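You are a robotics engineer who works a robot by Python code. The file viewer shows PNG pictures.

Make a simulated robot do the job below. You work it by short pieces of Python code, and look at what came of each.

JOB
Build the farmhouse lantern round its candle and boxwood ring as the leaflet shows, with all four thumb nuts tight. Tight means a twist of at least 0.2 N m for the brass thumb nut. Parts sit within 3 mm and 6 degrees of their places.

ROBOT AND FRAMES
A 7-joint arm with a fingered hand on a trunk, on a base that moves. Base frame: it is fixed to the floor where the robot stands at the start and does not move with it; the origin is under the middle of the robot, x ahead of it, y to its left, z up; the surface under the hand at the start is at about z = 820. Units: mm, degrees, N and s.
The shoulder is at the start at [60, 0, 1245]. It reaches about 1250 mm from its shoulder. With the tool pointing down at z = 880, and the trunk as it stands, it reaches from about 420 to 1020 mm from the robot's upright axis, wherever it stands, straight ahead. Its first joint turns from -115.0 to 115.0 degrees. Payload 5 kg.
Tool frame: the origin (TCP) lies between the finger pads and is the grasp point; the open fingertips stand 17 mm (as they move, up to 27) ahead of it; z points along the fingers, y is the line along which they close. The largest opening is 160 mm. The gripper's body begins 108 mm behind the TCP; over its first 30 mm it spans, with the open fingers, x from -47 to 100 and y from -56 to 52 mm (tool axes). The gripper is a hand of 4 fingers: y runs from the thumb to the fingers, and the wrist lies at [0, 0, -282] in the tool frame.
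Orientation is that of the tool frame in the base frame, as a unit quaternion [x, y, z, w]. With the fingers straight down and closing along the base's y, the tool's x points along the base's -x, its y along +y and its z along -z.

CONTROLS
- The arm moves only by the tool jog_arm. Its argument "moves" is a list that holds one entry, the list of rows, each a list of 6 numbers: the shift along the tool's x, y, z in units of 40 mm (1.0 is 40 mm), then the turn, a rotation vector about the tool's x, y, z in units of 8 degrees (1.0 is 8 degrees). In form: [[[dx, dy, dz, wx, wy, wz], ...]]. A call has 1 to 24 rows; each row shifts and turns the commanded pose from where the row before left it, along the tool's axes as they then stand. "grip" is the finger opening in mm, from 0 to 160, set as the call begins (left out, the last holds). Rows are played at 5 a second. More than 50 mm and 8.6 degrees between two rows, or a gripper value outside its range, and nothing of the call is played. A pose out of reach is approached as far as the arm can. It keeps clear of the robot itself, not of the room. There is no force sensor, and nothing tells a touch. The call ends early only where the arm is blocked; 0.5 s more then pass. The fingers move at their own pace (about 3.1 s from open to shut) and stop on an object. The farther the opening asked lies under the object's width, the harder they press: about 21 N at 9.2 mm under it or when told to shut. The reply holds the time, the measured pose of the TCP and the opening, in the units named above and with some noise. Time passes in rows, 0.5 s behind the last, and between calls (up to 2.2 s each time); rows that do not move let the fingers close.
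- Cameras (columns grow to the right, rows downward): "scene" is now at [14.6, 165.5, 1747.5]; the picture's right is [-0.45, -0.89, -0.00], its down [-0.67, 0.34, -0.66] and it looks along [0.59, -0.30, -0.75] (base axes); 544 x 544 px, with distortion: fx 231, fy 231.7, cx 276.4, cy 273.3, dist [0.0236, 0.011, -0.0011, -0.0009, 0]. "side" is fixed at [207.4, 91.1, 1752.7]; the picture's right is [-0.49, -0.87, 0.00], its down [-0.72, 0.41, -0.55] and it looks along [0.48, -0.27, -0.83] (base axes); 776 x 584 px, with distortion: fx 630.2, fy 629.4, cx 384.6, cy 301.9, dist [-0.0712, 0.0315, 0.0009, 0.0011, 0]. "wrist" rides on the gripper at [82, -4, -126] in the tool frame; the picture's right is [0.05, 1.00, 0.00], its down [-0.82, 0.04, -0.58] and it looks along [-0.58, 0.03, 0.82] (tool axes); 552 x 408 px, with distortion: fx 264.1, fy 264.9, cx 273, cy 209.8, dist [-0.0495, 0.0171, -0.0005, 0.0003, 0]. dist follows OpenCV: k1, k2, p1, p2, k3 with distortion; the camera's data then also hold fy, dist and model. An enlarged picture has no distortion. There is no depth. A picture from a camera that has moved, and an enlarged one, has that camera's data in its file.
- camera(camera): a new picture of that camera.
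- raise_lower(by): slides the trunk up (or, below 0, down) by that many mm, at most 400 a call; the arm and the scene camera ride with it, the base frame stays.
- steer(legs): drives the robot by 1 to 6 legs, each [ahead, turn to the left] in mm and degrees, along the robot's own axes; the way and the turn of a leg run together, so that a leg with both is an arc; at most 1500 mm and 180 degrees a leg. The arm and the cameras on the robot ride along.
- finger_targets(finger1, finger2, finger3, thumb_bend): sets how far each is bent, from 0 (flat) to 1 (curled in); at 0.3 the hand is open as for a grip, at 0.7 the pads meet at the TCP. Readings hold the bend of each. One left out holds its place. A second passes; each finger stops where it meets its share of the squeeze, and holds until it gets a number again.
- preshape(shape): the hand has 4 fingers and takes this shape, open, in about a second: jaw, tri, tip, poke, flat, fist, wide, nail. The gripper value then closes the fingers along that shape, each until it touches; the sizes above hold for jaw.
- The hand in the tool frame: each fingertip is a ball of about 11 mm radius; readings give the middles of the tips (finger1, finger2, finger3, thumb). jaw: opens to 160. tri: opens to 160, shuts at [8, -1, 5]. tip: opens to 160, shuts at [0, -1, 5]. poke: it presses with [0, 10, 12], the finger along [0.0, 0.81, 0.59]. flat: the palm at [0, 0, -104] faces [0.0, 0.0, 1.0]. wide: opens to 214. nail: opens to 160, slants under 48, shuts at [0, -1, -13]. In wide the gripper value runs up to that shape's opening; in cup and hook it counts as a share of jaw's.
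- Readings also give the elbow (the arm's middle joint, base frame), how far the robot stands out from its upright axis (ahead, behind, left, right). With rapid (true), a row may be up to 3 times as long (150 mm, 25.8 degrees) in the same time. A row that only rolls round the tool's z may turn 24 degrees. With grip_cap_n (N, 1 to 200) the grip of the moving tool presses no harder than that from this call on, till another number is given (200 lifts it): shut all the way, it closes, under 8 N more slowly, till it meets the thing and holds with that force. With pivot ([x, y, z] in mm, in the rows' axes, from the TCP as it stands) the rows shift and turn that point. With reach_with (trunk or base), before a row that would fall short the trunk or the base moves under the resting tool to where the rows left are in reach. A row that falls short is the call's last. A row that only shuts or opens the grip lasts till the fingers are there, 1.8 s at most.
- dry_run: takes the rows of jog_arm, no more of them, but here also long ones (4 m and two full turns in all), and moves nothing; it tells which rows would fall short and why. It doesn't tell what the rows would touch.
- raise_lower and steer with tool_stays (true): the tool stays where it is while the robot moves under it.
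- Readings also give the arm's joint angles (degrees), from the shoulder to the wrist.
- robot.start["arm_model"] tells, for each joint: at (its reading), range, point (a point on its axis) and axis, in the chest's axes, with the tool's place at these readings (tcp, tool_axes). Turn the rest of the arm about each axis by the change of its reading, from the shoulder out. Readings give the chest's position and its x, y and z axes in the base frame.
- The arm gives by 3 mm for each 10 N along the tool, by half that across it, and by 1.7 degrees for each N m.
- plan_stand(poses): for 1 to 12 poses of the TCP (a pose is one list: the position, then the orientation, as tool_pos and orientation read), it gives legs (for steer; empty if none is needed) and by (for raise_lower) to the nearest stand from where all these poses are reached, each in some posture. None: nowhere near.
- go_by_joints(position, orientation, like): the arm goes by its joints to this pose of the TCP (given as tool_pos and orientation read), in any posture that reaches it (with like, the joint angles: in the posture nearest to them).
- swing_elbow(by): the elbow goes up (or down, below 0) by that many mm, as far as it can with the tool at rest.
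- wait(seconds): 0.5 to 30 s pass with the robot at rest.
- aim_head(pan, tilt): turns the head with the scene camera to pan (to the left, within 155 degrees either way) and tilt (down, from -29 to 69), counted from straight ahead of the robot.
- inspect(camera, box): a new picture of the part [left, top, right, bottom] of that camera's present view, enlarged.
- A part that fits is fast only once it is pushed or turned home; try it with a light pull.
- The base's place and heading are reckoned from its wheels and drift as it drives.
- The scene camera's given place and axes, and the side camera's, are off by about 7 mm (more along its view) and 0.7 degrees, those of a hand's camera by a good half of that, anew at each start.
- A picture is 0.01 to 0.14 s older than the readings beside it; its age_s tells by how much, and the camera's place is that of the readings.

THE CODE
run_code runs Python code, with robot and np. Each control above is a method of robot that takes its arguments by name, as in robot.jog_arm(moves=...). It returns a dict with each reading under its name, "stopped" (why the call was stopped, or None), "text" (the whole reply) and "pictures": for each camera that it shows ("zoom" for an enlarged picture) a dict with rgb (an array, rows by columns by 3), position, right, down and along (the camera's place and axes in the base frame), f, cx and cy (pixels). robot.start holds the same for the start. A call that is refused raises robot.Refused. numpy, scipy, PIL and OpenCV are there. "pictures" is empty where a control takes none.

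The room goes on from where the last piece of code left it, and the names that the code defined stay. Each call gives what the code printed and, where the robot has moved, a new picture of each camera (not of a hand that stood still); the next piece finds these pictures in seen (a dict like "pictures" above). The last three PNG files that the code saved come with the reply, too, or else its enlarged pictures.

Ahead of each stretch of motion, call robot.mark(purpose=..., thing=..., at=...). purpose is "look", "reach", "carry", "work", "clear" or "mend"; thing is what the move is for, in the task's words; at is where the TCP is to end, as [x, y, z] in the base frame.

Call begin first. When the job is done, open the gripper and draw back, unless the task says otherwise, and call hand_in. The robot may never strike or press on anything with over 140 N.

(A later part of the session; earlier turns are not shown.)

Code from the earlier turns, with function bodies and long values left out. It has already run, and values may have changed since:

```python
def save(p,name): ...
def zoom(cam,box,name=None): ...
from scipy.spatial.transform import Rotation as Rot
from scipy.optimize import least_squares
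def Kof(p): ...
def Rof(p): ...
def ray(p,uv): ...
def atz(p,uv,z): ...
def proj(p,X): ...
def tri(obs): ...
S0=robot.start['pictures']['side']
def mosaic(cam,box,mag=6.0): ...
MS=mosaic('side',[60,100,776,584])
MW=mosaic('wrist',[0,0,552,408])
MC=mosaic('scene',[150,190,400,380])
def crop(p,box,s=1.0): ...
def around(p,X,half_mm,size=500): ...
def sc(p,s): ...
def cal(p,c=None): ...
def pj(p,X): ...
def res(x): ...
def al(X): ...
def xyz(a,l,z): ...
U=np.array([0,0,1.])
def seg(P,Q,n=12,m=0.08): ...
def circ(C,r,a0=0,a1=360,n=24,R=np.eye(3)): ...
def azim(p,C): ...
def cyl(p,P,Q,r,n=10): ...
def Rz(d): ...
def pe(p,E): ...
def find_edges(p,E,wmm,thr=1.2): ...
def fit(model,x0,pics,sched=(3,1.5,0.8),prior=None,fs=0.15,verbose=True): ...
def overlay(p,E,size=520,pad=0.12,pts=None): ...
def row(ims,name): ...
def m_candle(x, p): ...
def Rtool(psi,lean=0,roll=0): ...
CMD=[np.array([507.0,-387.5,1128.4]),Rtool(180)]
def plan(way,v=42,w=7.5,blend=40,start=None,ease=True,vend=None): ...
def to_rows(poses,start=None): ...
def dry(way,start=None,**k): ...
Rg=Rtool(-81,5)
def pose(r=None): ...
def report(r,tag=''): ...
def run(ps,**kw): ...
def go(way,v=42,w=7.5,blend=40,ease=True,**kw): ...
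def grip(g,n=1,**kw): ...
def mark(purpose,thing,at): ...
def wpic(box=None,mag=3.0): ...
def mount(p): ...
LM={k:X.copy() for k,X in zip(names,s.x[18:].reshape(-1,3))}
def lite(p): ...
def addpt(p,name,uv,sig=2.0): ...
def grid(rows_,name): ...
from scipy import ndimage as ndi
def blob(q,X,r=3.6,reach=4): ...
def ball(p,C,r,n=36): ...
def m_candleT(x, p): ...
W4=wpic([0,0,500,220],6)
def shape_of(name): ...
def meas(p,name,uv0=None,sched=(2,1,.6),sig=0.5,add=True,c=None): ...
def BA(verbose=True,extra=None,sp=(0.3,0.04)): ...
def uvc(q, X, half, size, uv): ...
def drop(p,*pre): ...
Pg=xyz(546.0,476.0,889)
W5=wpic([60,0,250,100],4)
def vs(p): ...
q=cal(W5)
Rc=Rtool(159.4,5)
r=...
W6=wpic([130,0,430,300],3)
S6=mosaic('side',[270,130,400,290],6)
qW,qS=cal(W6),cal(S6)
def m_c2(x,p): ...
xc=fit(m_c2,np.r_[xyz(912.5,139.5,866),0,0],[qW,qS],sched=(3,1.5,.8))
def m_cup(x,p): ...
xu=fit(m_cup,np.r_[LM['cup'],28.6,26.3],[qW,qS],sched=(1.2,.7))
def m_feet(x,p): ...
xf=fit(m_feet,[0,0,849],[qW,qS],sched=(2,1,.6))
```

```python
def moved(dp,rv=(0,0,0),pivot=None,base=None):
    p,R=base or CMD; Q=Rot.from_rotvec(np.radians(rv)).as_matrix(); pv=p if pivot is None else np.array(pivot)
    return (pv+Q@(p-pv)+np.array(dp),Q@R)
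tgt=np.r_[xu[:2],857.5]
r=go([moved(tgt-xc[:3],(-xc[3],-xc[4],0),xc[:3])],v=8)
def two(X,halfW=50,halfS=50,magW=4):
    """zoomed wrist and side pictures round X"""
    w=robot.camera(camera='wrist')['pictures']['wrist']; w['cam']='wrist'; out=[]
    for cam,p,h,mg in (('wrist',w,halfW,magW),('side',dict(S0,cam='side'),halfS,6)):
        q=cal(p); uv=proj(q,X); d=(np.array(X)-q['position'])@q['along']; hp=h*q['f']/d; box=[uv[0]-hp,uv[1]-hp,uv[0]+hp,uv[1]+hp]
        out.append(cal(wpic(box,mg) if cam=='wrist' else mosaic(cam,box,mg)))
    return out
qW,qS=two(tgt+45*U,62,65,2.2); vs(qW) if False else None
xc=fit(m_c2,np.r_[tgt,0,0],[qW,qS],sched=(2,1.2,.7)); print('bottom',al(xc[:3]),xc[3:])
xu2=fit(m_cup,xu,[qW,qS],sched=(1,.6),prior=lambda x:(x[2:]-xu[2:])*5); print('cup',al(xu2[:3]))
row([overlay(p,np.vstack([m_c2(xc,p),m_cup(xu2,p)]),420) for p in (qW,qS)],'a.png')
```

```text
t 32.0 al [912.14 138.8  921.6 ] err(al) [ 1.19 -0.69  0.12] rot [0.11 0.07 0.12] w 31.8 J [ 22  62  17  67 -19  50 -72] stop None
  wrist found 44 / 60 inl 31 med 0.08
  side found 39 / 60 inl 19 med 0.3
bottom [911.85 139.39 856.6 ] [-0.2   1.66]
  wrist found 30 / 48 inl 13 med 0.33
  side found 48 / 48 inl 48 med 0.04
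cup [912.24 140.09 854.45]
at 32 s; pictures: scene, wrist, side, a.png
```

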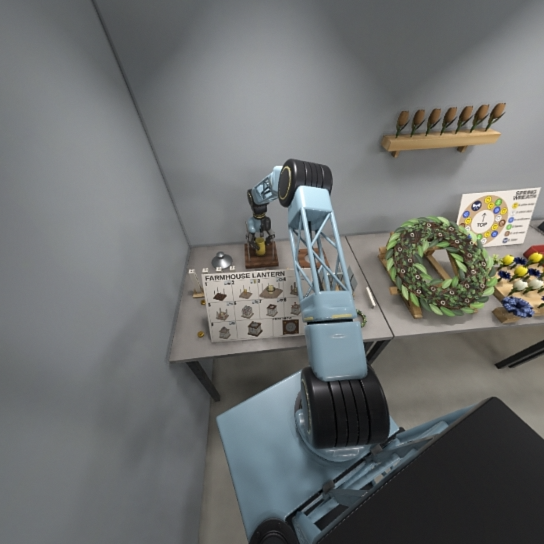

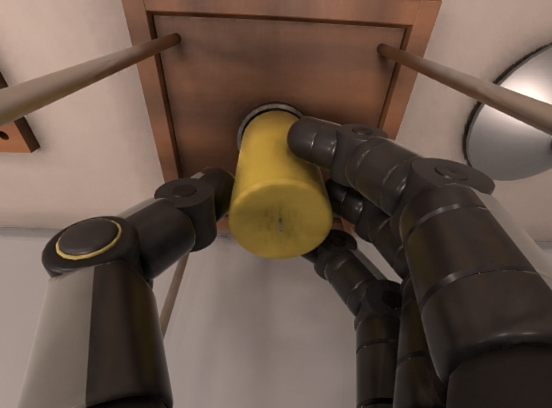

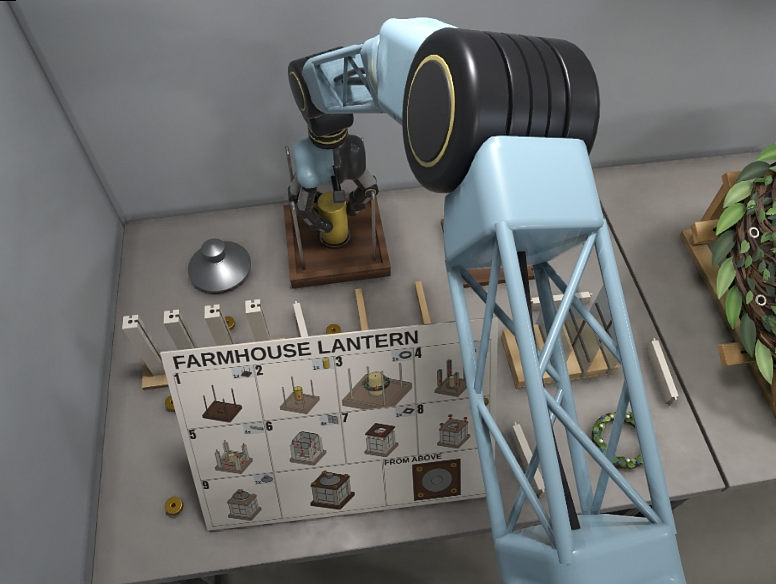

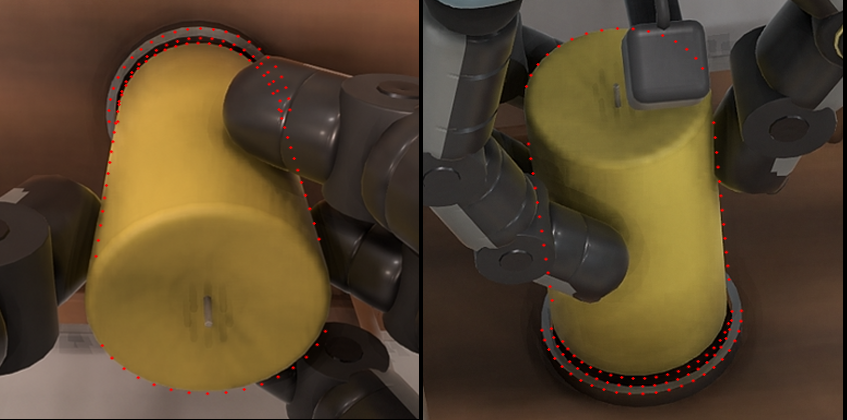

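```python
SG=dict(FL=(-1,1),FR=(-1,-1),BL=(1,1),BR=(1,-1))
ctr=np.mean([LM['rod'+k] for k in SG],0); dv=(LM['rodBL']-LM['rodFL']+LM['rodBR']-LM['rodFR']); YAWL=np.degrees(np.arctan2(dv[1],dv[0]))
# x: cx,cy,yaw,half rod,ztip,zrim,outer,inner,zfloor,zcup,rco,rci
LX=np.array([ctr[0],ctr[1],YAWL,63.9,1024,854.2,89.7,77.5,848.2,854.5,28.5,26.0])
def LP(a,l,z,x=None):
    x=LX if x is None else x; return np.r_[(Rz(x[2])@[a,l,0])[:2]+x[:2],z]
def sq(h,z,x=None,n=14,sides=(0,1,2,3)):
    c=[(-h,h),(-h,-h),(h,-h),(h,h)] # sides: front,right,back,left
    return np.vstack([seg(LP(*c[i],z,x),LP(*c[(i+1)%4],z,x),n) for i in sides])
def m_lant(x,p,cup=True,rods=('FL','FR','BL','BR'),zlo=860):
    E=[sq(x[6],x[5],x),sq(x[7],x[5],x)]
    if cup: E+=[circ(LP(0,0,x[9],x),x[10],n=30),circ(LP(0,0,x[9],x),x[11],n=30)]
    for k in rods:
        T=LP(SG[k][0]*x[3],SG[k][1]*x[3],x[4],x); E+=[cyl(p,np.r_[T[:2],zlo],T-2*U,3,12),circ(T,2,n=8)]
    return np.vstack(E)
def adj(q,c):
    o=dict(q); R=np.array([q['right'],q['down'],q['along']]); o['position']=q['position']+np.array(c[:3])
    o['right'],o['down'],o['along']=R@Rot.from_rotvec(np.radians(c[3:])).as_matrix().T; return o
def register(q,E,sched=(3,1.5,.8),sp=(1.0,.06),verbose=True):
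    c=np.zeros(6); E=E(q) if callable(E) else E
    for w in sched:
        t,n,ok,mm=find_edges(adj(q,c),E,w)
        def rs(c): return np.r_[(((pj(adj(q,c),E[:,:3])-t)*n).sum(1)*mm)[ok],.25*c[:3]/sp[0],.25*c[3:]/sp[1]]
        c=least_squares(rs,c,loss='cauchy',f_scale=max(.15,w/5)).x
    r=rs(c)[:-6]
    if verbose: print(' reg',al(c[:3]),al(c[3:]),'inl',(abs(r)<.3).sum(),'/',ok.sum())
    o=adj(q,c); o['reg']=c; return o
cS,cW,cC=cal(MS),cal(MW),cal(MC)
LX=fit(m_lant,LX,[cS,cal(W4),cal(W6)],sched=(1.2,.7,.5),prior=lambda x:[(x[8]-848.2)]); print(LX,al(np.r_[LX[:2],0]))
qW=register(qW,lambda p:m_lant(LX,p))
xc=fit(m_c2,np.r_[tgt,0,0],[qW,qS],sched=(2,1.2,.7)); print('bottom',al(xc[:3]),xc[3:])
row([overlay(p,np.vstack([m_c2(xc,p),m_cup(xu2,p)]),420) for p in (qW,qS)]+[overlay(cS,m_lant(LX,cS),600,0)],'a.png')
```

```text
side found 285 / 300 inl 266 med 0.07
  wrist found 233 / 300 inl 205 med 0.15
  wrist found 98 / 300 inl 76 med 0.16
[ 901.93 -196.25  -20.46   63.92 1023.85  853.92   89.79   77.57  848.2   854.38   28.43   25.81] [912.36 140.01   0.  ]
 reg [0.22 0.85 0.87] [ 0.   -0.    0.01] inl 49 / 65
  wrist found 51 / 60 inl 50 med 0.07
  side found 51 / 60 inl 43 med 0.14
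bottom [912.16 140.46 858.06] [-0.07 -0.07]
at 32 s; pictures: a.png
```

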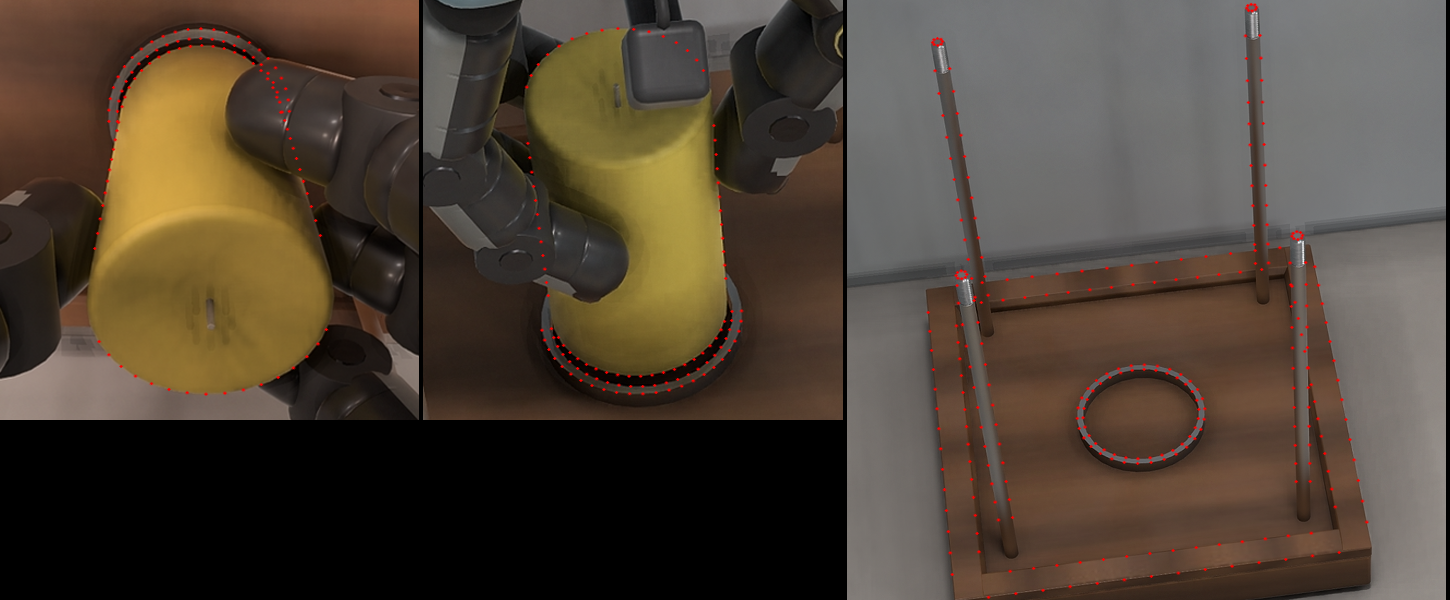

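```python
r=go([moved(xyz(0.1,-0.4,-10.6))],v=5)
qW,qS=two(tgt+40*U,66,65,2.2); qW=register(qW,lambda p:m_lant(LX,p))
xc=fit(m_c2,np.r_[LX[:2],848.5,0,0],[qW,qS],sched=(3,1.5,.7)); print('bottom',al(xc[:3]),xc[3:])
row([overlay(p,np.vstack([m_c2(xc,p)]),420,.3) for p in (qW,qS)],'a.png')
# the ring, from the still side picture
def m_ring(x,p): return np.vstack([circ(x[:3],x[3],n=40)])
c=around(cS,atz(cS,np.array([1008,610])/.3,835),62,620); save(c,'b.png'); print(al(atz(c,(310,310),835)))
```

```text
t 33.1 al [912.67 137.72 912.  ] err(al) [ 1.62 -1.37  1.12] rot [0.11 0.07 0.01] w 31.8 J [ 22  62  17  67 -19  49 -72] stop None
 reg [-0.15 -0.3   0.41] [-0.01  0.01  0.03] inl 55 / 67
  wrist found 50 / 60 inl 44 med 0.05
  side found 48 / 60 inl 35 med 0.12
bottom [909.9  139.85 849.67] [0.88 1.41]
[ 457.37 -256.47  835.  ]
at 33 s; pictures: scene, wrist, side, a.png, b.png
```

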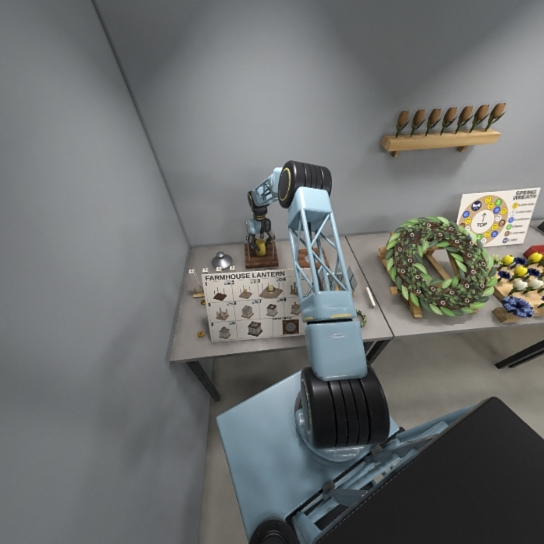

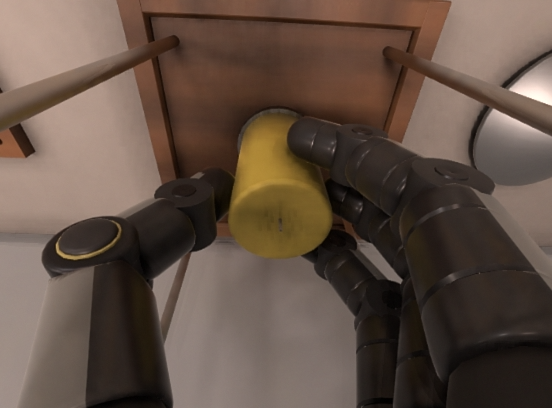

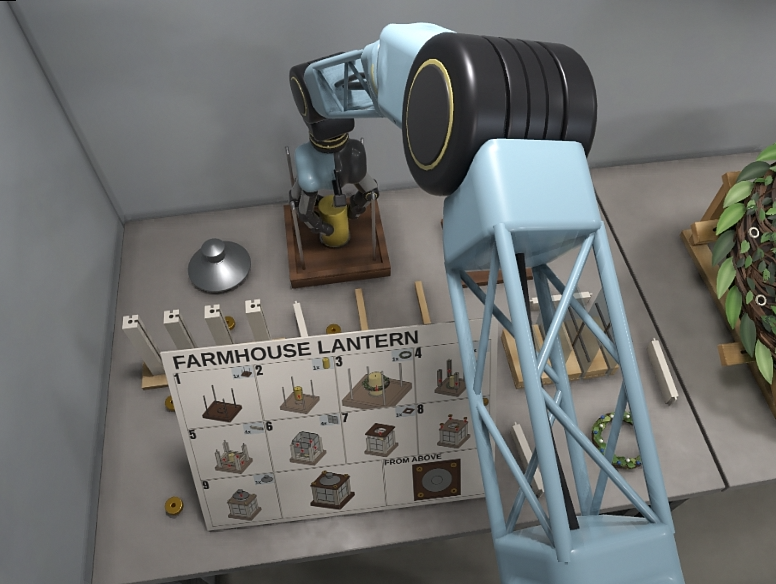

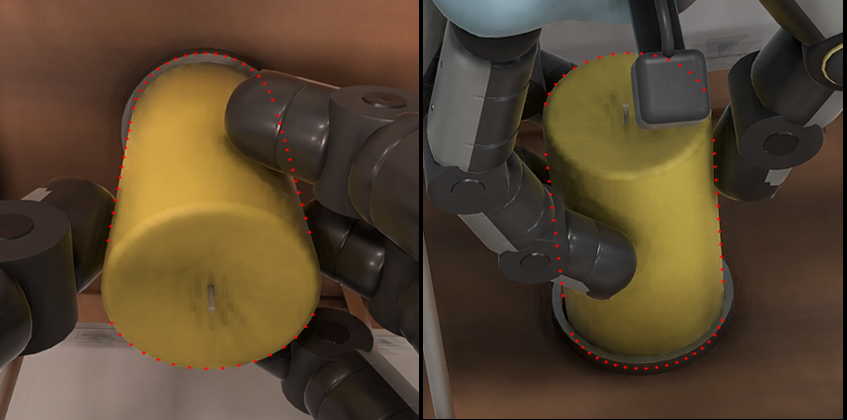

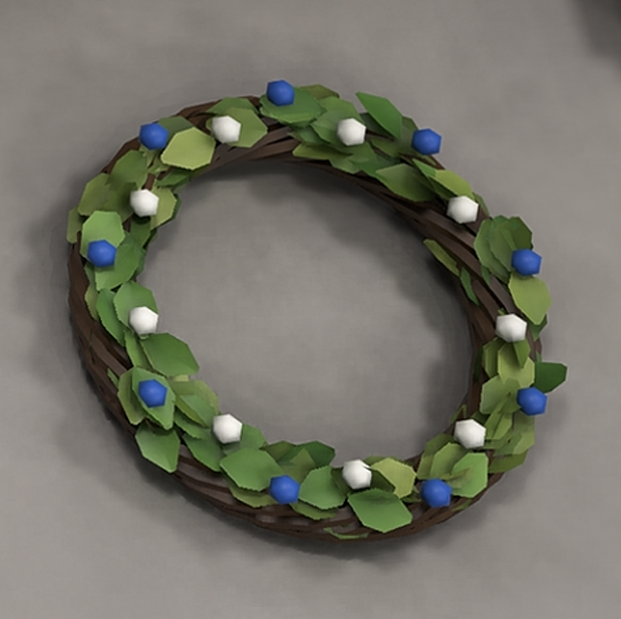

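```python
blue=[(280,93),(427,141),(527,262),(533,401),(436,493),(285,489),(152,393),(101,254),(153,136)]
white=[(227,130),(351,132),(462,210),(511,328),(470,434),(357,474),(228,429),(143,321),(144,203)]
for z in (838,842):
    for g in (blue,white):
        X=np.array([atz(c,u,z) for u in g]); print(z,al(X.mean(0)),np.linalg.norm(X-X.mean(0),axis=1).mean().round(1))
outer=[(68,280),(90,365),(180,475),(360,543),(470,515),(541,370),(215,97)]; inner=[(250,163),(330,167),(400,208),(473,340),(460,420)]
def m_tor(x,p): # silhouettes of a torus, by points
    pass
def tor_res(x):
    r=[]; t=np.radians(np.arange(0,360,2.)); Cc=np.c_[x[0]+x[2]*np.cos(t),x[1]+x[2]*np.sin(t),np.full(len(t),824.2+x[3])]
    for u in outer+inner:
        o,v=ray(c,u); d=Cc-o; r.append(np.linalg.norm(d-np.outer(d@v,v),axis=1).min()-x[3])
    return r
s=least_squares(tor_res,np.r_[xyz(457,-256,0)[:2],39,7.5]); print(al(np.r_[s.x[:2],0]),s.x[2:],np.round(s.fun,1))
RING=np.r_[s.x[:2],824.2]
def hold(n): return [(CMD[0].copy(),CMD[1].copy())]*n
Rr=Rtool(159.5,0)
mark('clear','candle',xyz(912,140,1065))
run(hold(3)+plan([(xyz(912,140,1068),Rr)],v=34)[:-1],grip=114)
mark('reach','boxwood ring',RING+19*U)
r=go([(xyz(780,-130,1085),Rr),(RING+200*U,Rr),(RING+60*U,Rr),(RING+21*U,Rr)],v=[42,42,36,16],blend=[120,90,30,0])
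```

```text
838 [ 459.43 -258.54  838.  ] 43.1
838 [ 459.32 -258.5   838.  ] 37.0
842 [ 458.12 -256.72  842.  ] 42.9
842 [ 458.01 -256.69  842.  ] 36.8
[ 458.29 -257.53    0.  ] [40.03  6.52] [ 0.4 -0.2 -0.9  0.2  1.  -1.   0.5  0.6 -0.5 -0.1  0.5 -0.5]
 t 37.2 al [ 911.84  139.86 1059.5 ] err(al) [-0.11 -0.09 -0.9 ] rot [ 0.06 -0.39  0.11] w 115.7 J [ 22  55  18  62 -17  64 -74] stop None
 t 42.4 al [ 459.02 -257.93  844.4 ] err(al) [ 0.73 -0.4  -0.8 ] rot [ 0.13 -0.09 -0.01] w 115.7 J [  61   44    6  127  -24   10 -102] stop None
at 42 s; pictures: scene, wrist, side
```

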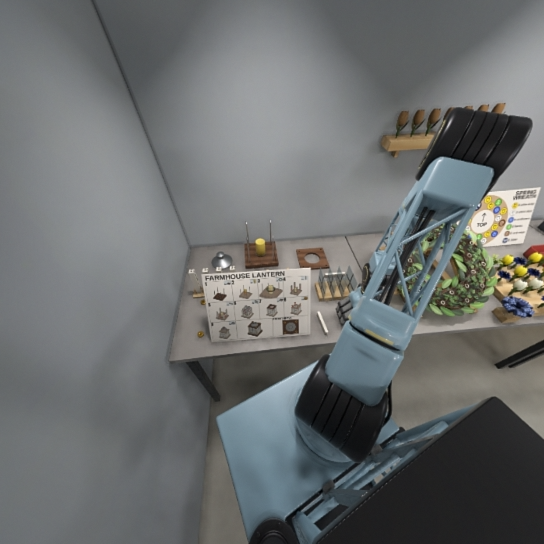

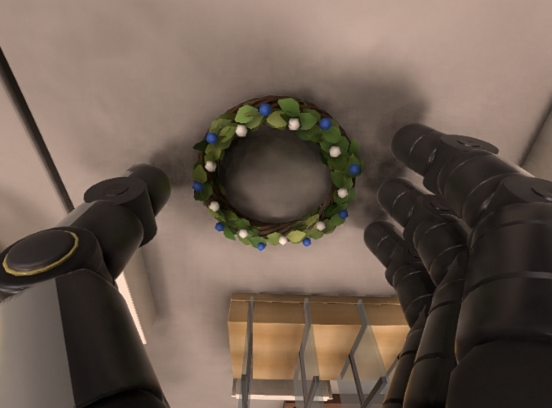

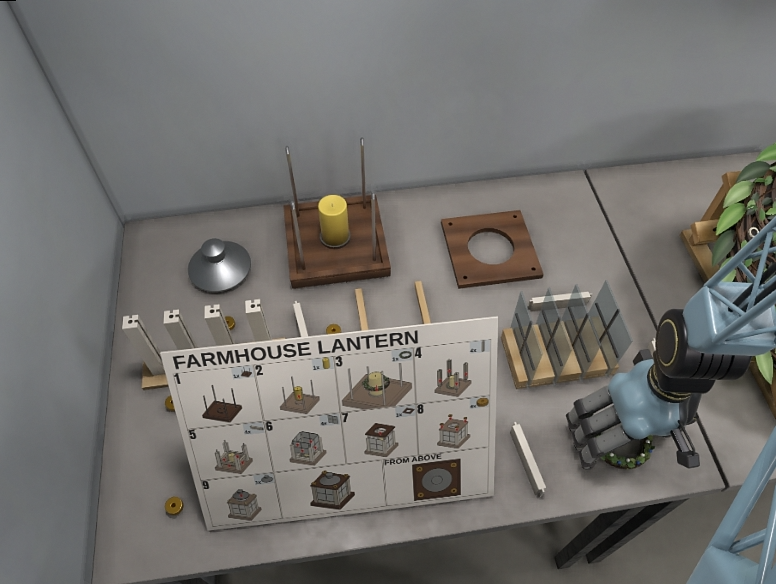

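```python
W7=wpic([150,70,440,408],4); vs(W7); q=cal(W7)
def bluecentres(p,X):
    out=[]
    for x in X:
        cc=around(p,x,7,100); im=cc['rgb'].astype(float); m=(im[...,2]>im[...,0]*1.25+8)&(im[...,2]>im[...,1]*1.15)
        m=ndi.binary_fill_holes(ndi.binary_closing(m,iterations=2)); yy,xx=np.nonzero(m); out.append(pj(p,atz(cc,(xx.mean(),yy.mean()),x[2])) if m.sum()>200 else None)
    return out
XB=np.array([atz(c,u,840) for u in blue]); ub=bluecentres(cS,XB); uw=bluecentres(q,XB)
T=[tri([(cS,a),(q,b)]) for a,b in zip(ub,uw) if b is not None]; XB=np.array([t[0] for t in T]); print(al(XB.mean(0)),XB[:,2],[t[1][0] for t in T])
for i in (0,2,4,6,8): addpt(MS,'berry%d'%i,ub[i],.7); addpt(W7,'berry%d'%i,uw[i],1.5); LM['berry%d'%i]=XB[i]
save(crop(W7,[150,850,1100,1330],1),'a.png')
mark('reach','boxwood ring',RING+16.5*U)
r=go([moved(np.array([0,0,-4.0]))],v=4); r=grip(0); r=grip(0,4)
```

```text
cam vs cmd [  79.95   -4.2  -126.4 ] vs reading [  80.47   -3.51 -127.34]
[ 459.11 -257.82  840.33] [841.61 841.57 840.37 837.51 838.71 839.99 840.87 840.99 841.37] [0.7, 0.8, 0.7, 0.4, 0.2, 0.2, 0.3, 0.5, 0.7]
 t 43.0 al [ 459.78 -257.96  841.  ] err(al) [ 1.49 -0.43 -0.2 ] rot [ 0.13 -0.09 -0.01] w 115.7 J [  61   44    6  127  -24    9 -102] stop None
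 t 44.7 al [ 459.56 -257.94  841.3 ] err(al) [ 1.27 -0.41  0.1 ] rot [ 0.02 -0.11 -0.01] w 88.1 J [  61   44    6  127  -24    9 -102] stop None
   tips [[30.2, 46.8, 4.8], [-0.8, 56.6, 5.6], [-29.7, 46.4, 6.7], [0.0, -62.7, 4.1]] bend [0.52, 0.47, 0.52, 0.46]
 t 45.7 al [ 459.6  -258.03  841.2 ] err(al) [ 1.31 -0.5   0.  ] rot [ 0.13 -0.09 -0.01] w 84.8 J [  61   44    6  127  -24    9 -102] stop None
   tips [[30.3, 46.1, 6.7], [0.9, 55.2, 6.2], [-29.8, 45.7, 6.4], [0.2, -60.4, 3.9]] bend [0.52, 0.47, 0.52, 0.47]
at 46 s; pictures: scene, wrist, side, a.png
```

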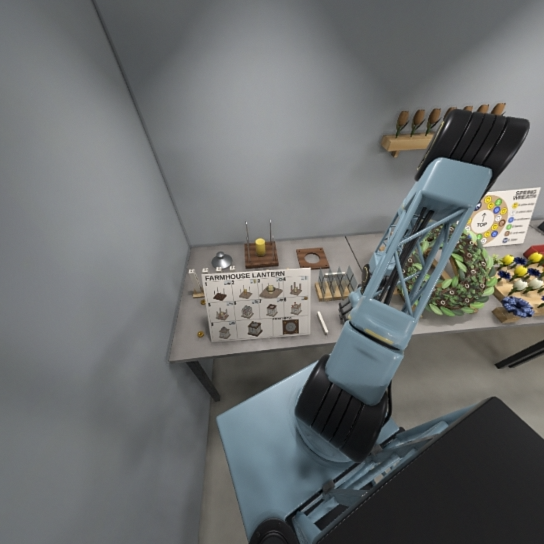

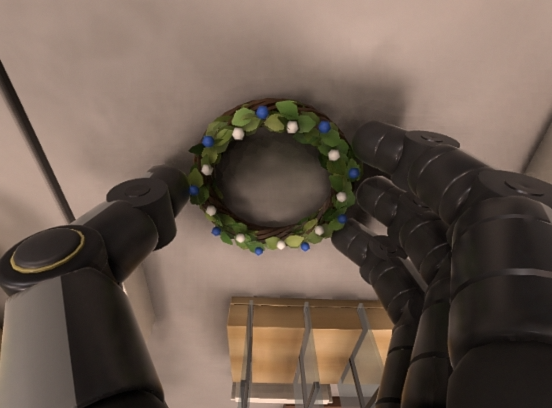

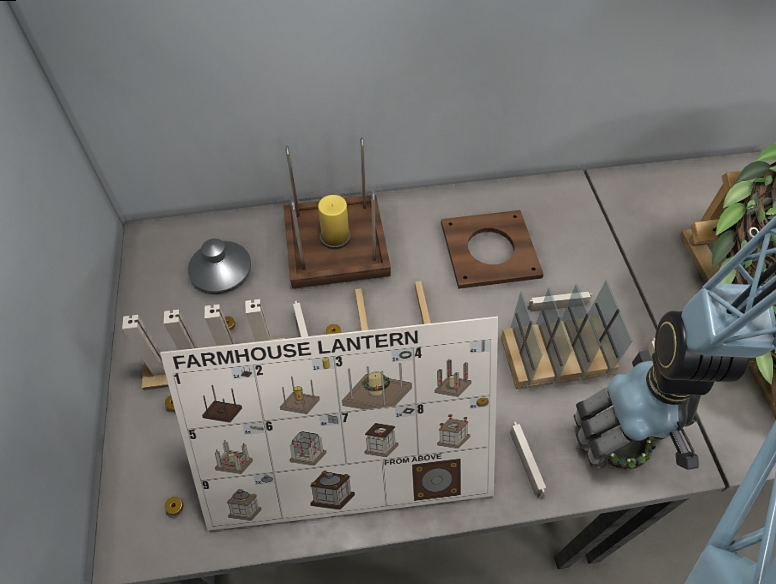

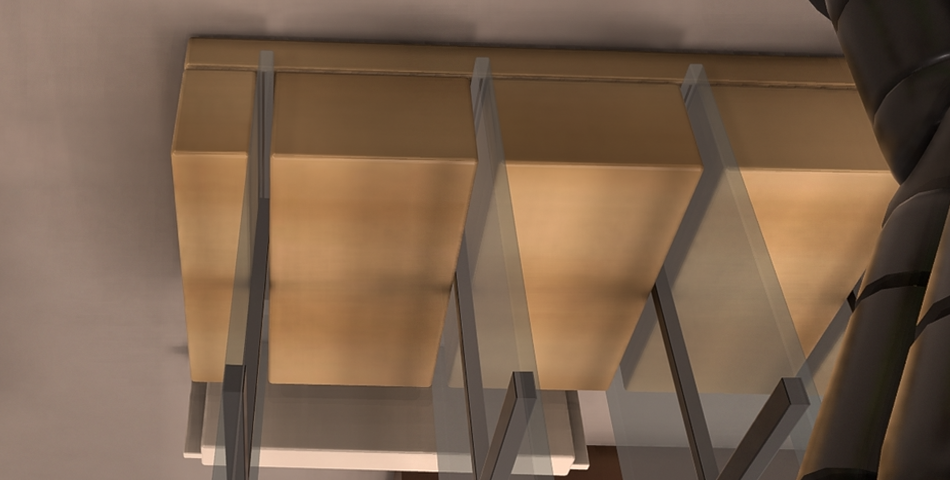

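```python
mark('carry','boxwood ring',LP(0,0,866))
r=go([moved(np.array([0,0,24.0]))],v=8); print(r['fingertips'])
```

```text
t 47.0 al [ 458.07 -258.51  863.5 ] err(al) [-0.22 -0.98 -1.7 ] rot [ 0.02 -0.11  0.11] w 84.8 J [  62   42    7  128  -24   11 -103] stop None
[[30.3, 46.1, 6.7], [0.9, 55.2, 6.2], [-29.8, 45.7, 6.4], [0.2, -60.4, 3.9]]
at 47 s; pictures: scene, wrist, side
```

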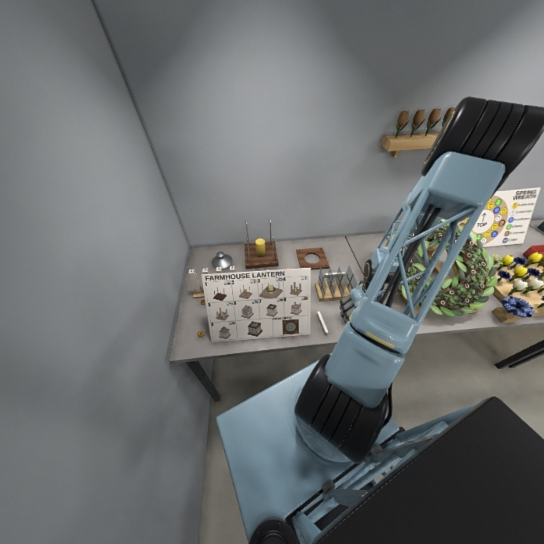

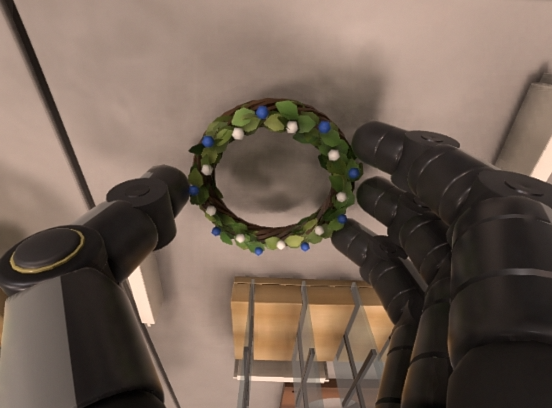

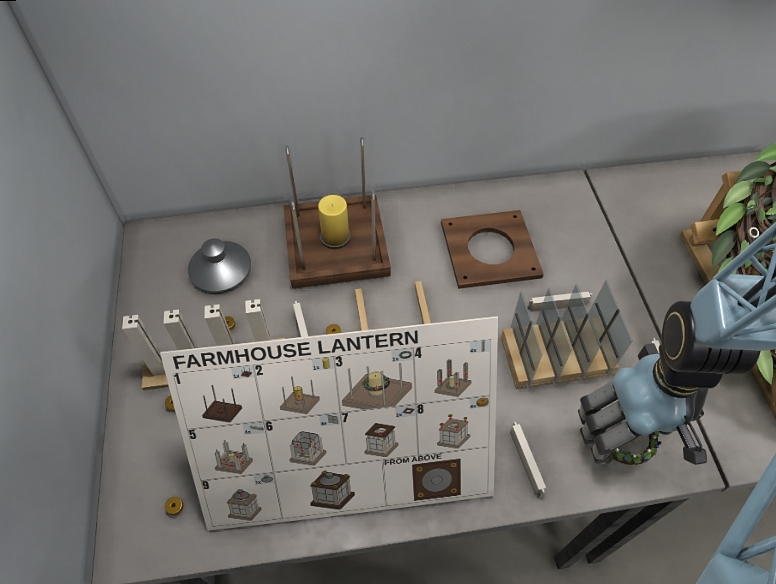

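```python
W8=wpic([0,0,552,408],3)
T0=LP(0,2.6,0)
r=go([(RING+200*U,Rr),(xyz(780,-130,1085),Rr),(T0+1075*U,Rr),(T0+985*U,Rr),(T0+880*U,Rr)],v=[36,40,40,34,20],blend=[90,120,25,30,0]); print(r['fingertips'])
qW,qS=two(LP(0,0,875),95,75,2.5); qW=register(qW,lambda p:m_lant(LX,p))
# ring pose from its blue berries
def berries(p,C,R=43):
    cc=around(p,C,55,660); im=cc['rgb'].astype(float); m=(im[...,2]>im[...,0]*1.5+8)&(im[...,2]>im[...,1]*1.25)
    lab,n=ndi.label(ndi.binary_opening(m,iterations=2)); out=[]
    for i in range(1,n+1):
        yy,xx=np.nonzero(lab==i)
        if 350<len(yy)<2000: out.append(pj(p,atz(cc,(xx.mean(),yy.mean()),C[2])))
    return out
def ringfit(ps,C):
    B=[berries(p,C) for p in ps]; 
    def rs(x):
        Q=Rot.from_rotvec(np.radians([x[4],x[5],0])).as_matrix(); t=np.radians(x[3]+40*np.arange(9)); X=x[:3]+np.c_[43*np.cos(t),43*np.sin(t),0*t]@Q.T; r=[]
        for p,b in zip(ps,B):
            u=pj(p,X); s_=((C-p['position'])@p['along'])/p['f']
            for v in b: d=u-v; r+=list(d[np.linalg.norm(d,axis=1).argmin()]*s_)
        return np.r_[r,x[4:]*.2]
    best=min((least_squares(rs,np.r_[C,a0,0,0],loss='cauchy',f_scale=.5) for a0 in range(0,40,8)),key=lambda s:s.cost)
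    print([len(b) for b in B],'ring',al(best.x[:3]),best.x[3:],'cost',round(best.cost,2)); return best.x
xr=ringfit([qW,qS],LP(0,0,879))
row([around(p,LP(0,0,879),75,450)['rgb'] for p in (qW,qS)],'a.png')
```

```text
t 54.1 al [914.   141.77 879.7 ] err(al) [ 1.67 -0.84 -0.3 ] rot [ 0.13 -0.09 -0.12] w 84.7 J [ 21  67  17  62 -19  54 -72] stop None
[[30.3, 46.1, 6.7], [0.9, 55.2, 6.2], [-29.8, 45.7, 6.4], [0.2, -60.4, 3.9]]
 reg [-0.25  0.59  1.64] [ 0.    0.01 -0.01] inl 94 / 110
[6, 7] ring [912.17 141.01 879.93] [ 9.14 -0.41 -0.36] cost 0.06
at 54 s; pictures: scene, wrist, side, a.png
```

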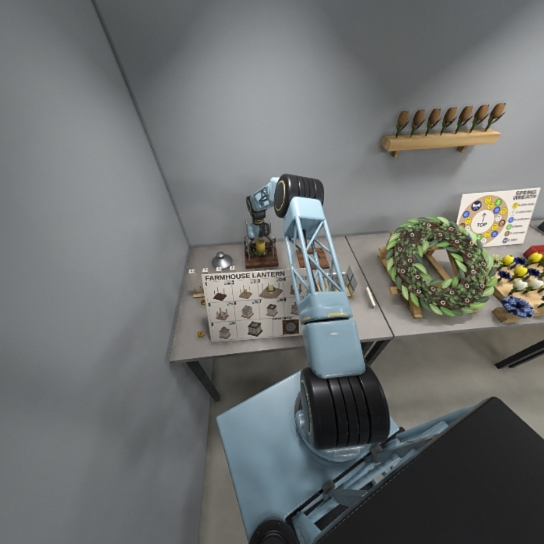

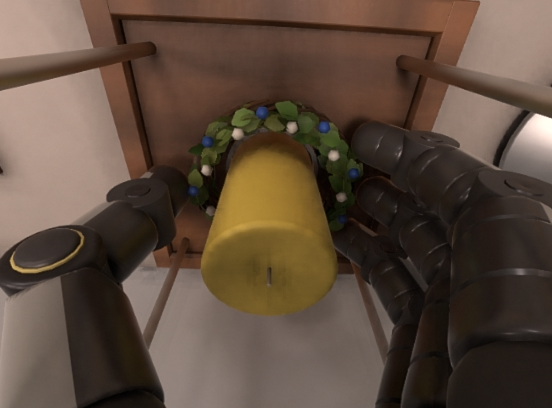

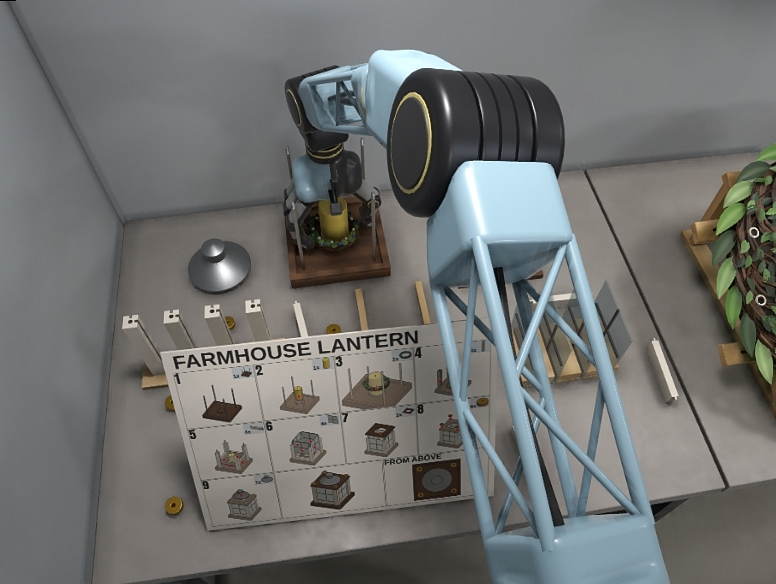

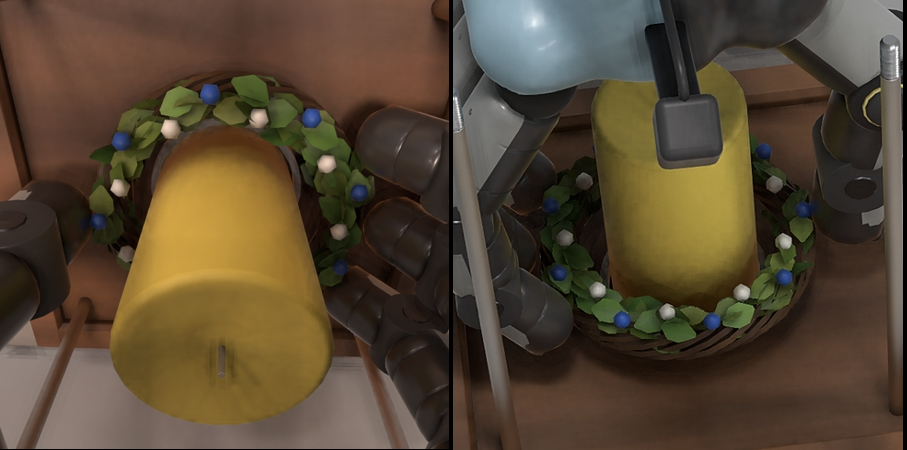

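```python
r=go([moved(LP(0,0,864.2)-xr[:3])],v=6)
qW,qS=two(LP(0,0,865),95,75,2.5); qW=register(qW,lambda p:m_lant(LX,p)); xr=ringfit([qW,qS],LP(0,0,864.3))
# post top outline: x,y,yaw,half,slot half width,slot depth,hole dx,dy
def post_top(C,yaw,h,sw,sd,R=None):
    R=Rz(yaw) if R is None else R
    P=[(-h,h),(-h,-h),(-sw,-h),(-sw,-h+sd),(sw,-h+sd),(sw,-h),(h,-h),(h,-sw),(h-sd,-sw),(h-sd,sw),(h,sw),(h,h)]
    P=[C+R@np.array([a,b,0]) for a,b in P]
    return np.vstack([seg(P[i],P[(i+1)%12],n,.15) for i,n in enumerate([8,4,3,3,3,4,4,3,3,3,4,8])])
PO={}; ims=[]
for k in ('post1','post2','post3','post4'):
    z=LM[k][2]; m=lambda x,p: np.vstack([post_top(np.r_[x[:2],z],*x[2:6]),circ(np.r_[x[:2]+x[6:8],z],3.55,n=12)])
    x=fit(m,np.r_[LM[k][:2],-20.5,11,2.3,5.5,0,0],[cS],sched=(2,1,.6),verbose=False); PO[k]=x; print(k,al(np.r_[x[:2],z]),x[2:]); ims.append(overlay(cS,m(x,cS),260,.3))
row(ims,'a.png')
# back wall: table's back edge and the wall corner in the earlier wrist picture
q4=cal(W4); save(crop(q4,[2200,500,q4['rgb'].shape[1],1250],.8),'b.png'); print(q4['rgb'].shape)
```

```text
t 55.2 al [911.53 141.78 866.9 ] err(al) [-0.99  0.17  2.63] rot [ 0.02 -0.11  0.11] w 84.3 J [ 21  68  17  61 -19  53 -72] stop None
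 reg [-0.9  -1.03  0.07] [-0.   -0.01 -0.02] inl 89 / 101
[5, 7] ring [911.35 139.62 866.6 ] [ 9.12 -0.19 -0.13] cost 0.1
post1 [687.41 455.99 983.38] [-20.67  10.89   2.31   5.01   0.01   0.04]
post2 [687.7  396.12 983.38] [-20.64  10.88   2.31   5.     0.04   0.06]
post3 [688.   336.23 983.38] [-20.67  10.88   2.31   5.     0.03   0.07]
post4 [688.29 276.39 983.38] [-20.67  10.87   2.32   4.98   0.03   0.05]
(1311, 2965, 3)
at 55 s; pictures: scene, wrist, side, a.png, b.png
```

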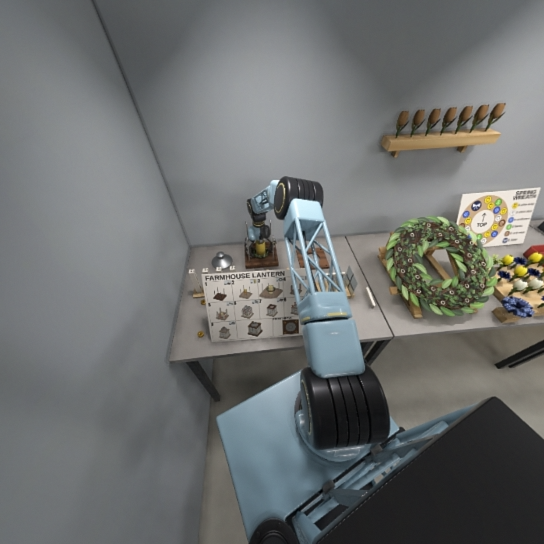

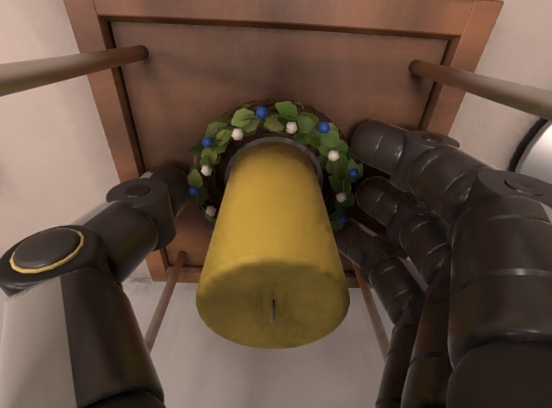

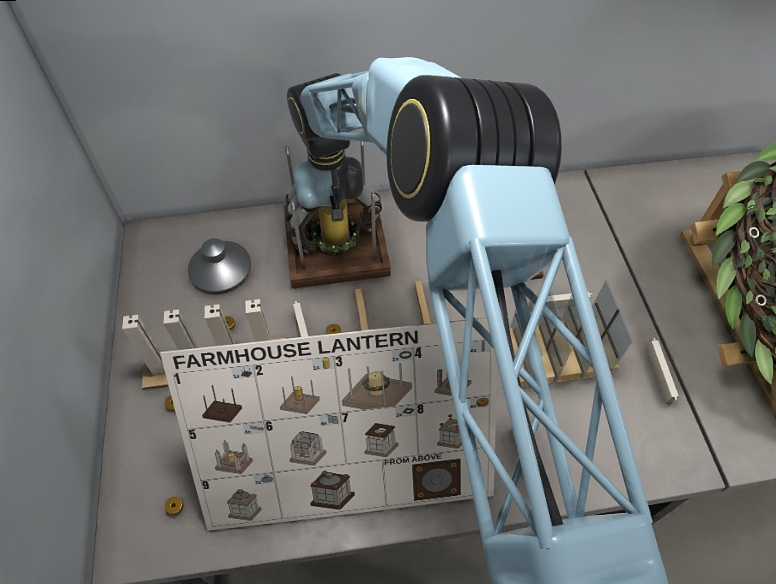

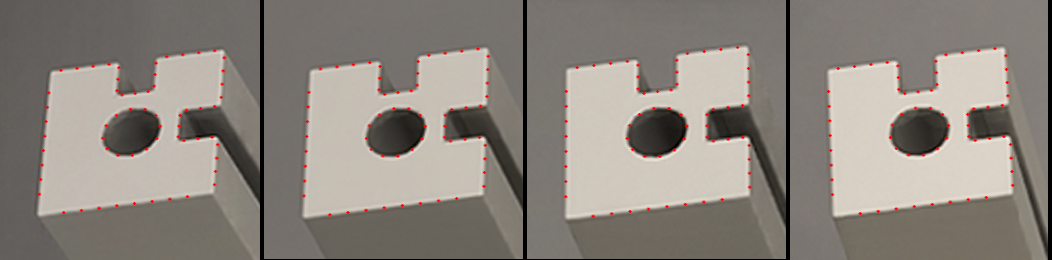

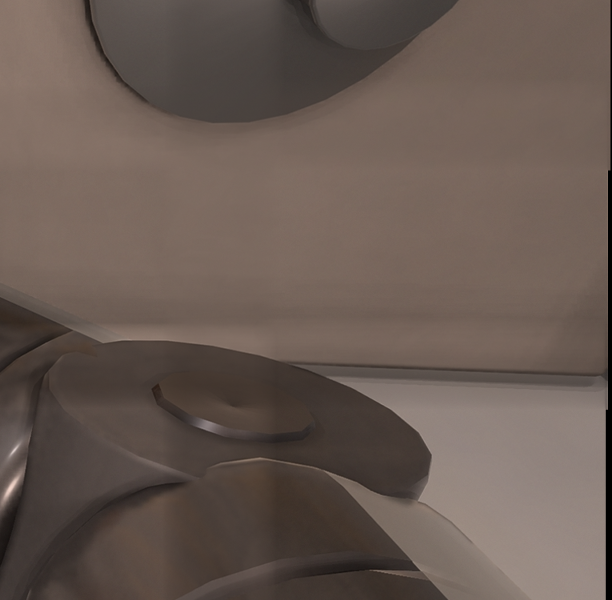

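```python
def post_grasp(k,psi,lean=10,depth=14):
    R=Rtool(psi,lean); B=np.r_[PO[k][:2],LM[k][2]-depth]
    return B-R@np.array([0,-1.0,5.0]),R
mark('clear','boxwood ring',LP(0,2,1065))
up=CMD[0]+1.5*U
run([(up,CMD[1].copy())]*3+plan([(np.r_[up[:2],1070],Rr)],v=32,start=[up,CMD[1]])[:-1],grip=104)
Pg,Rg=post_grasp('post3',69.35)
mark('reach','corner post',Pg)
r=go([(Pg+75*U,Rg),(Pg+20*U,Rg),(Pg,Rg)],v=[40,26,12],blend=[45,12,0],grip=46)
W9=wpic([60,0,500,330],3); vs(W9)
S9=mosaic('side',[290,185,385,265],6); xr=ringfit([cal(S9)],LP(0,0,864.3))
q=cal(W9); E=np.vstack([post_top(np.r_[PO[k][:2],983.4],*PO[k][2:6]) for k in ('post2','post3','post4')])
q=register(q,E)
row([overlay(q,E,520),around(cal(S9),LP(0,0,880),75,520)['rgb']],'a.png')
```

```text
t 57.9 al [ 913.87  140.43 1062.5 ] err(al) [ 1.35 -1.18 -0.56] rot [-0.07 -0.25  0.11] w 104.5 J [ 22  55  19  61 -17  66 -74] stop None
 t 62.0 al [690.15 337.33 973.7 ] err(al) [ 1.15  0.23 -0.6 ] rot [-0.19 -0.19  0.22] w 46.1 J [-13  46  -6  92  -6  48  34] stop None
cam vs cmd [  83.73   -2.61 -124.43] vs reading [  83.     -3.01 -125.27]
[4] ring [913.09 139.58 865.38] [ 9.2  -0.13 -0.06] cost 0.0
 reg [-1.07  1.21  2.07] [-0.34 -0.13 -0.09] inl 67 / 94
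at 62 s; pictures: scene, wrist, side, a.png
```

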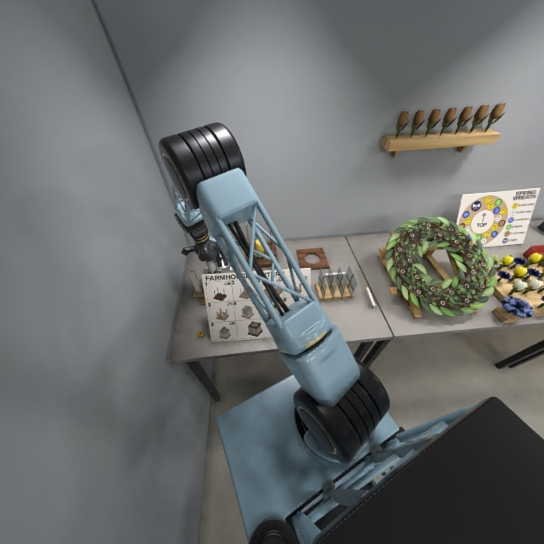

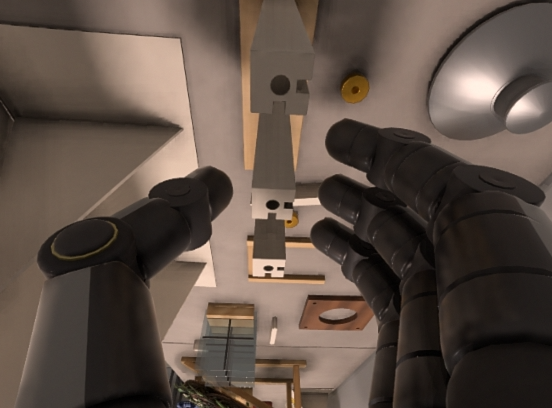

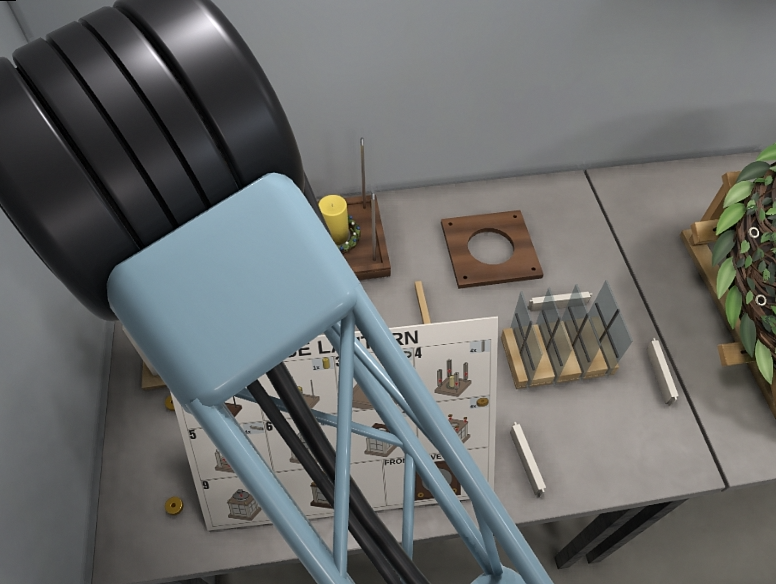

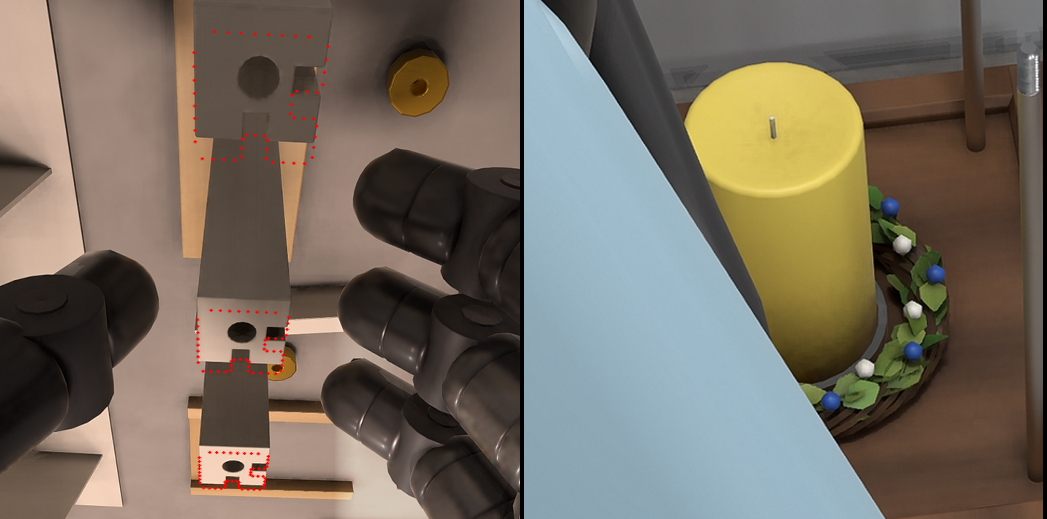

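```python
q=register(cal(W9),E,verbose=False); u=pj(q,E[:,:3]); lo,hi=u.min(0),u.max(0); cc=(lo+hi)/2; h=max(hi-lo)/2*1.12+5
def uvo(uv): return cc-h+np.array(uv)*(2*h/520)
ims=[]
for k,uv in zip(('post2','post3','post4'),((258,77),(242,332),(233,466))):
    ims.append(meas(W9,k,uvo(uv),sched=(1,.6,.4),sig=.6))
LM['nut3']=xyz(757,341,836.7)
ims.append(meas(W9,'nut3',uvo((419,88)),sched=(1.5,.8,.5),sig=1)); 
grid([ims],'a.png')
BA(('post','nut','rod','cup','hole'),sp=(0.6,0.05))
```

```text
cost 21.8
[[ 1.53 -0.12 -2.49 -0.05 -0.2  -0.27]
 [-0.71  2.22  8.9   0.33 -0.27  0.08]
 [ 4.86  0.98  2.96  0.66  0.28  0.24]]
sd wrist [0.57 0.68 1.11 0.07 0.08 0.07]
noise rms [0.62 0.67 0.31 0.01 0.02 0.01]
side n 29 med 0.0 {'holderFL': 1.7}
scene n 19 med 0.1 {'leafTL': 0.9, 'leafBR': 0.6, 'tabFL': 0.8, 'holderFL': 1.0}
wrist n 6 med 0.44999999999999996 {'leafBL': 1.0, 'tabFL': 0.6, 'holderFL': 0.6}
wrist n 11 med 0.1 {'rodFR': 1.8, 'rodBL': 1.0}
wrist n 1 med 0.0 {}
wrist n 2 med 0.30000000000000004 {}
wrist n 5 med 0.0 {}
wrist n 5 med 0.0 {}
wrist n 3 med 0.0 {}
{'rodBL': [976.5, 205.8, 1021.9], 'rodBR': [978.0, 77.8, 1021.9], 'rodFR': [850.0, 76.4, 1021.9], 'rodFL': [848.6, 204.4, 1021.9], 'holeBL': [924.7, -80.7, 833.1], 'holeBR': [925.4, -208.7, 833.1], 'holeFL': [796.7, -81.5, 833.1], 'holeFR': [797.4, -209.4, 833.1], 'nut4': [719.6, 164.6, 834.4], 'nut1': [456.1, 427.3, 834.4], 'post1': [688.7, 457.8, 979.3], 'post2': [689.2, 397.8, 979.3], 'post3': [689.7, 337.7, 979.3], 'post4': [690.2, 277.6, 979.3], 'nut2': [623.4, 433.1, 834.4], 'cup': [913.2, 141.1, 852.3]}
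at 62 s; pictures: a.png
```

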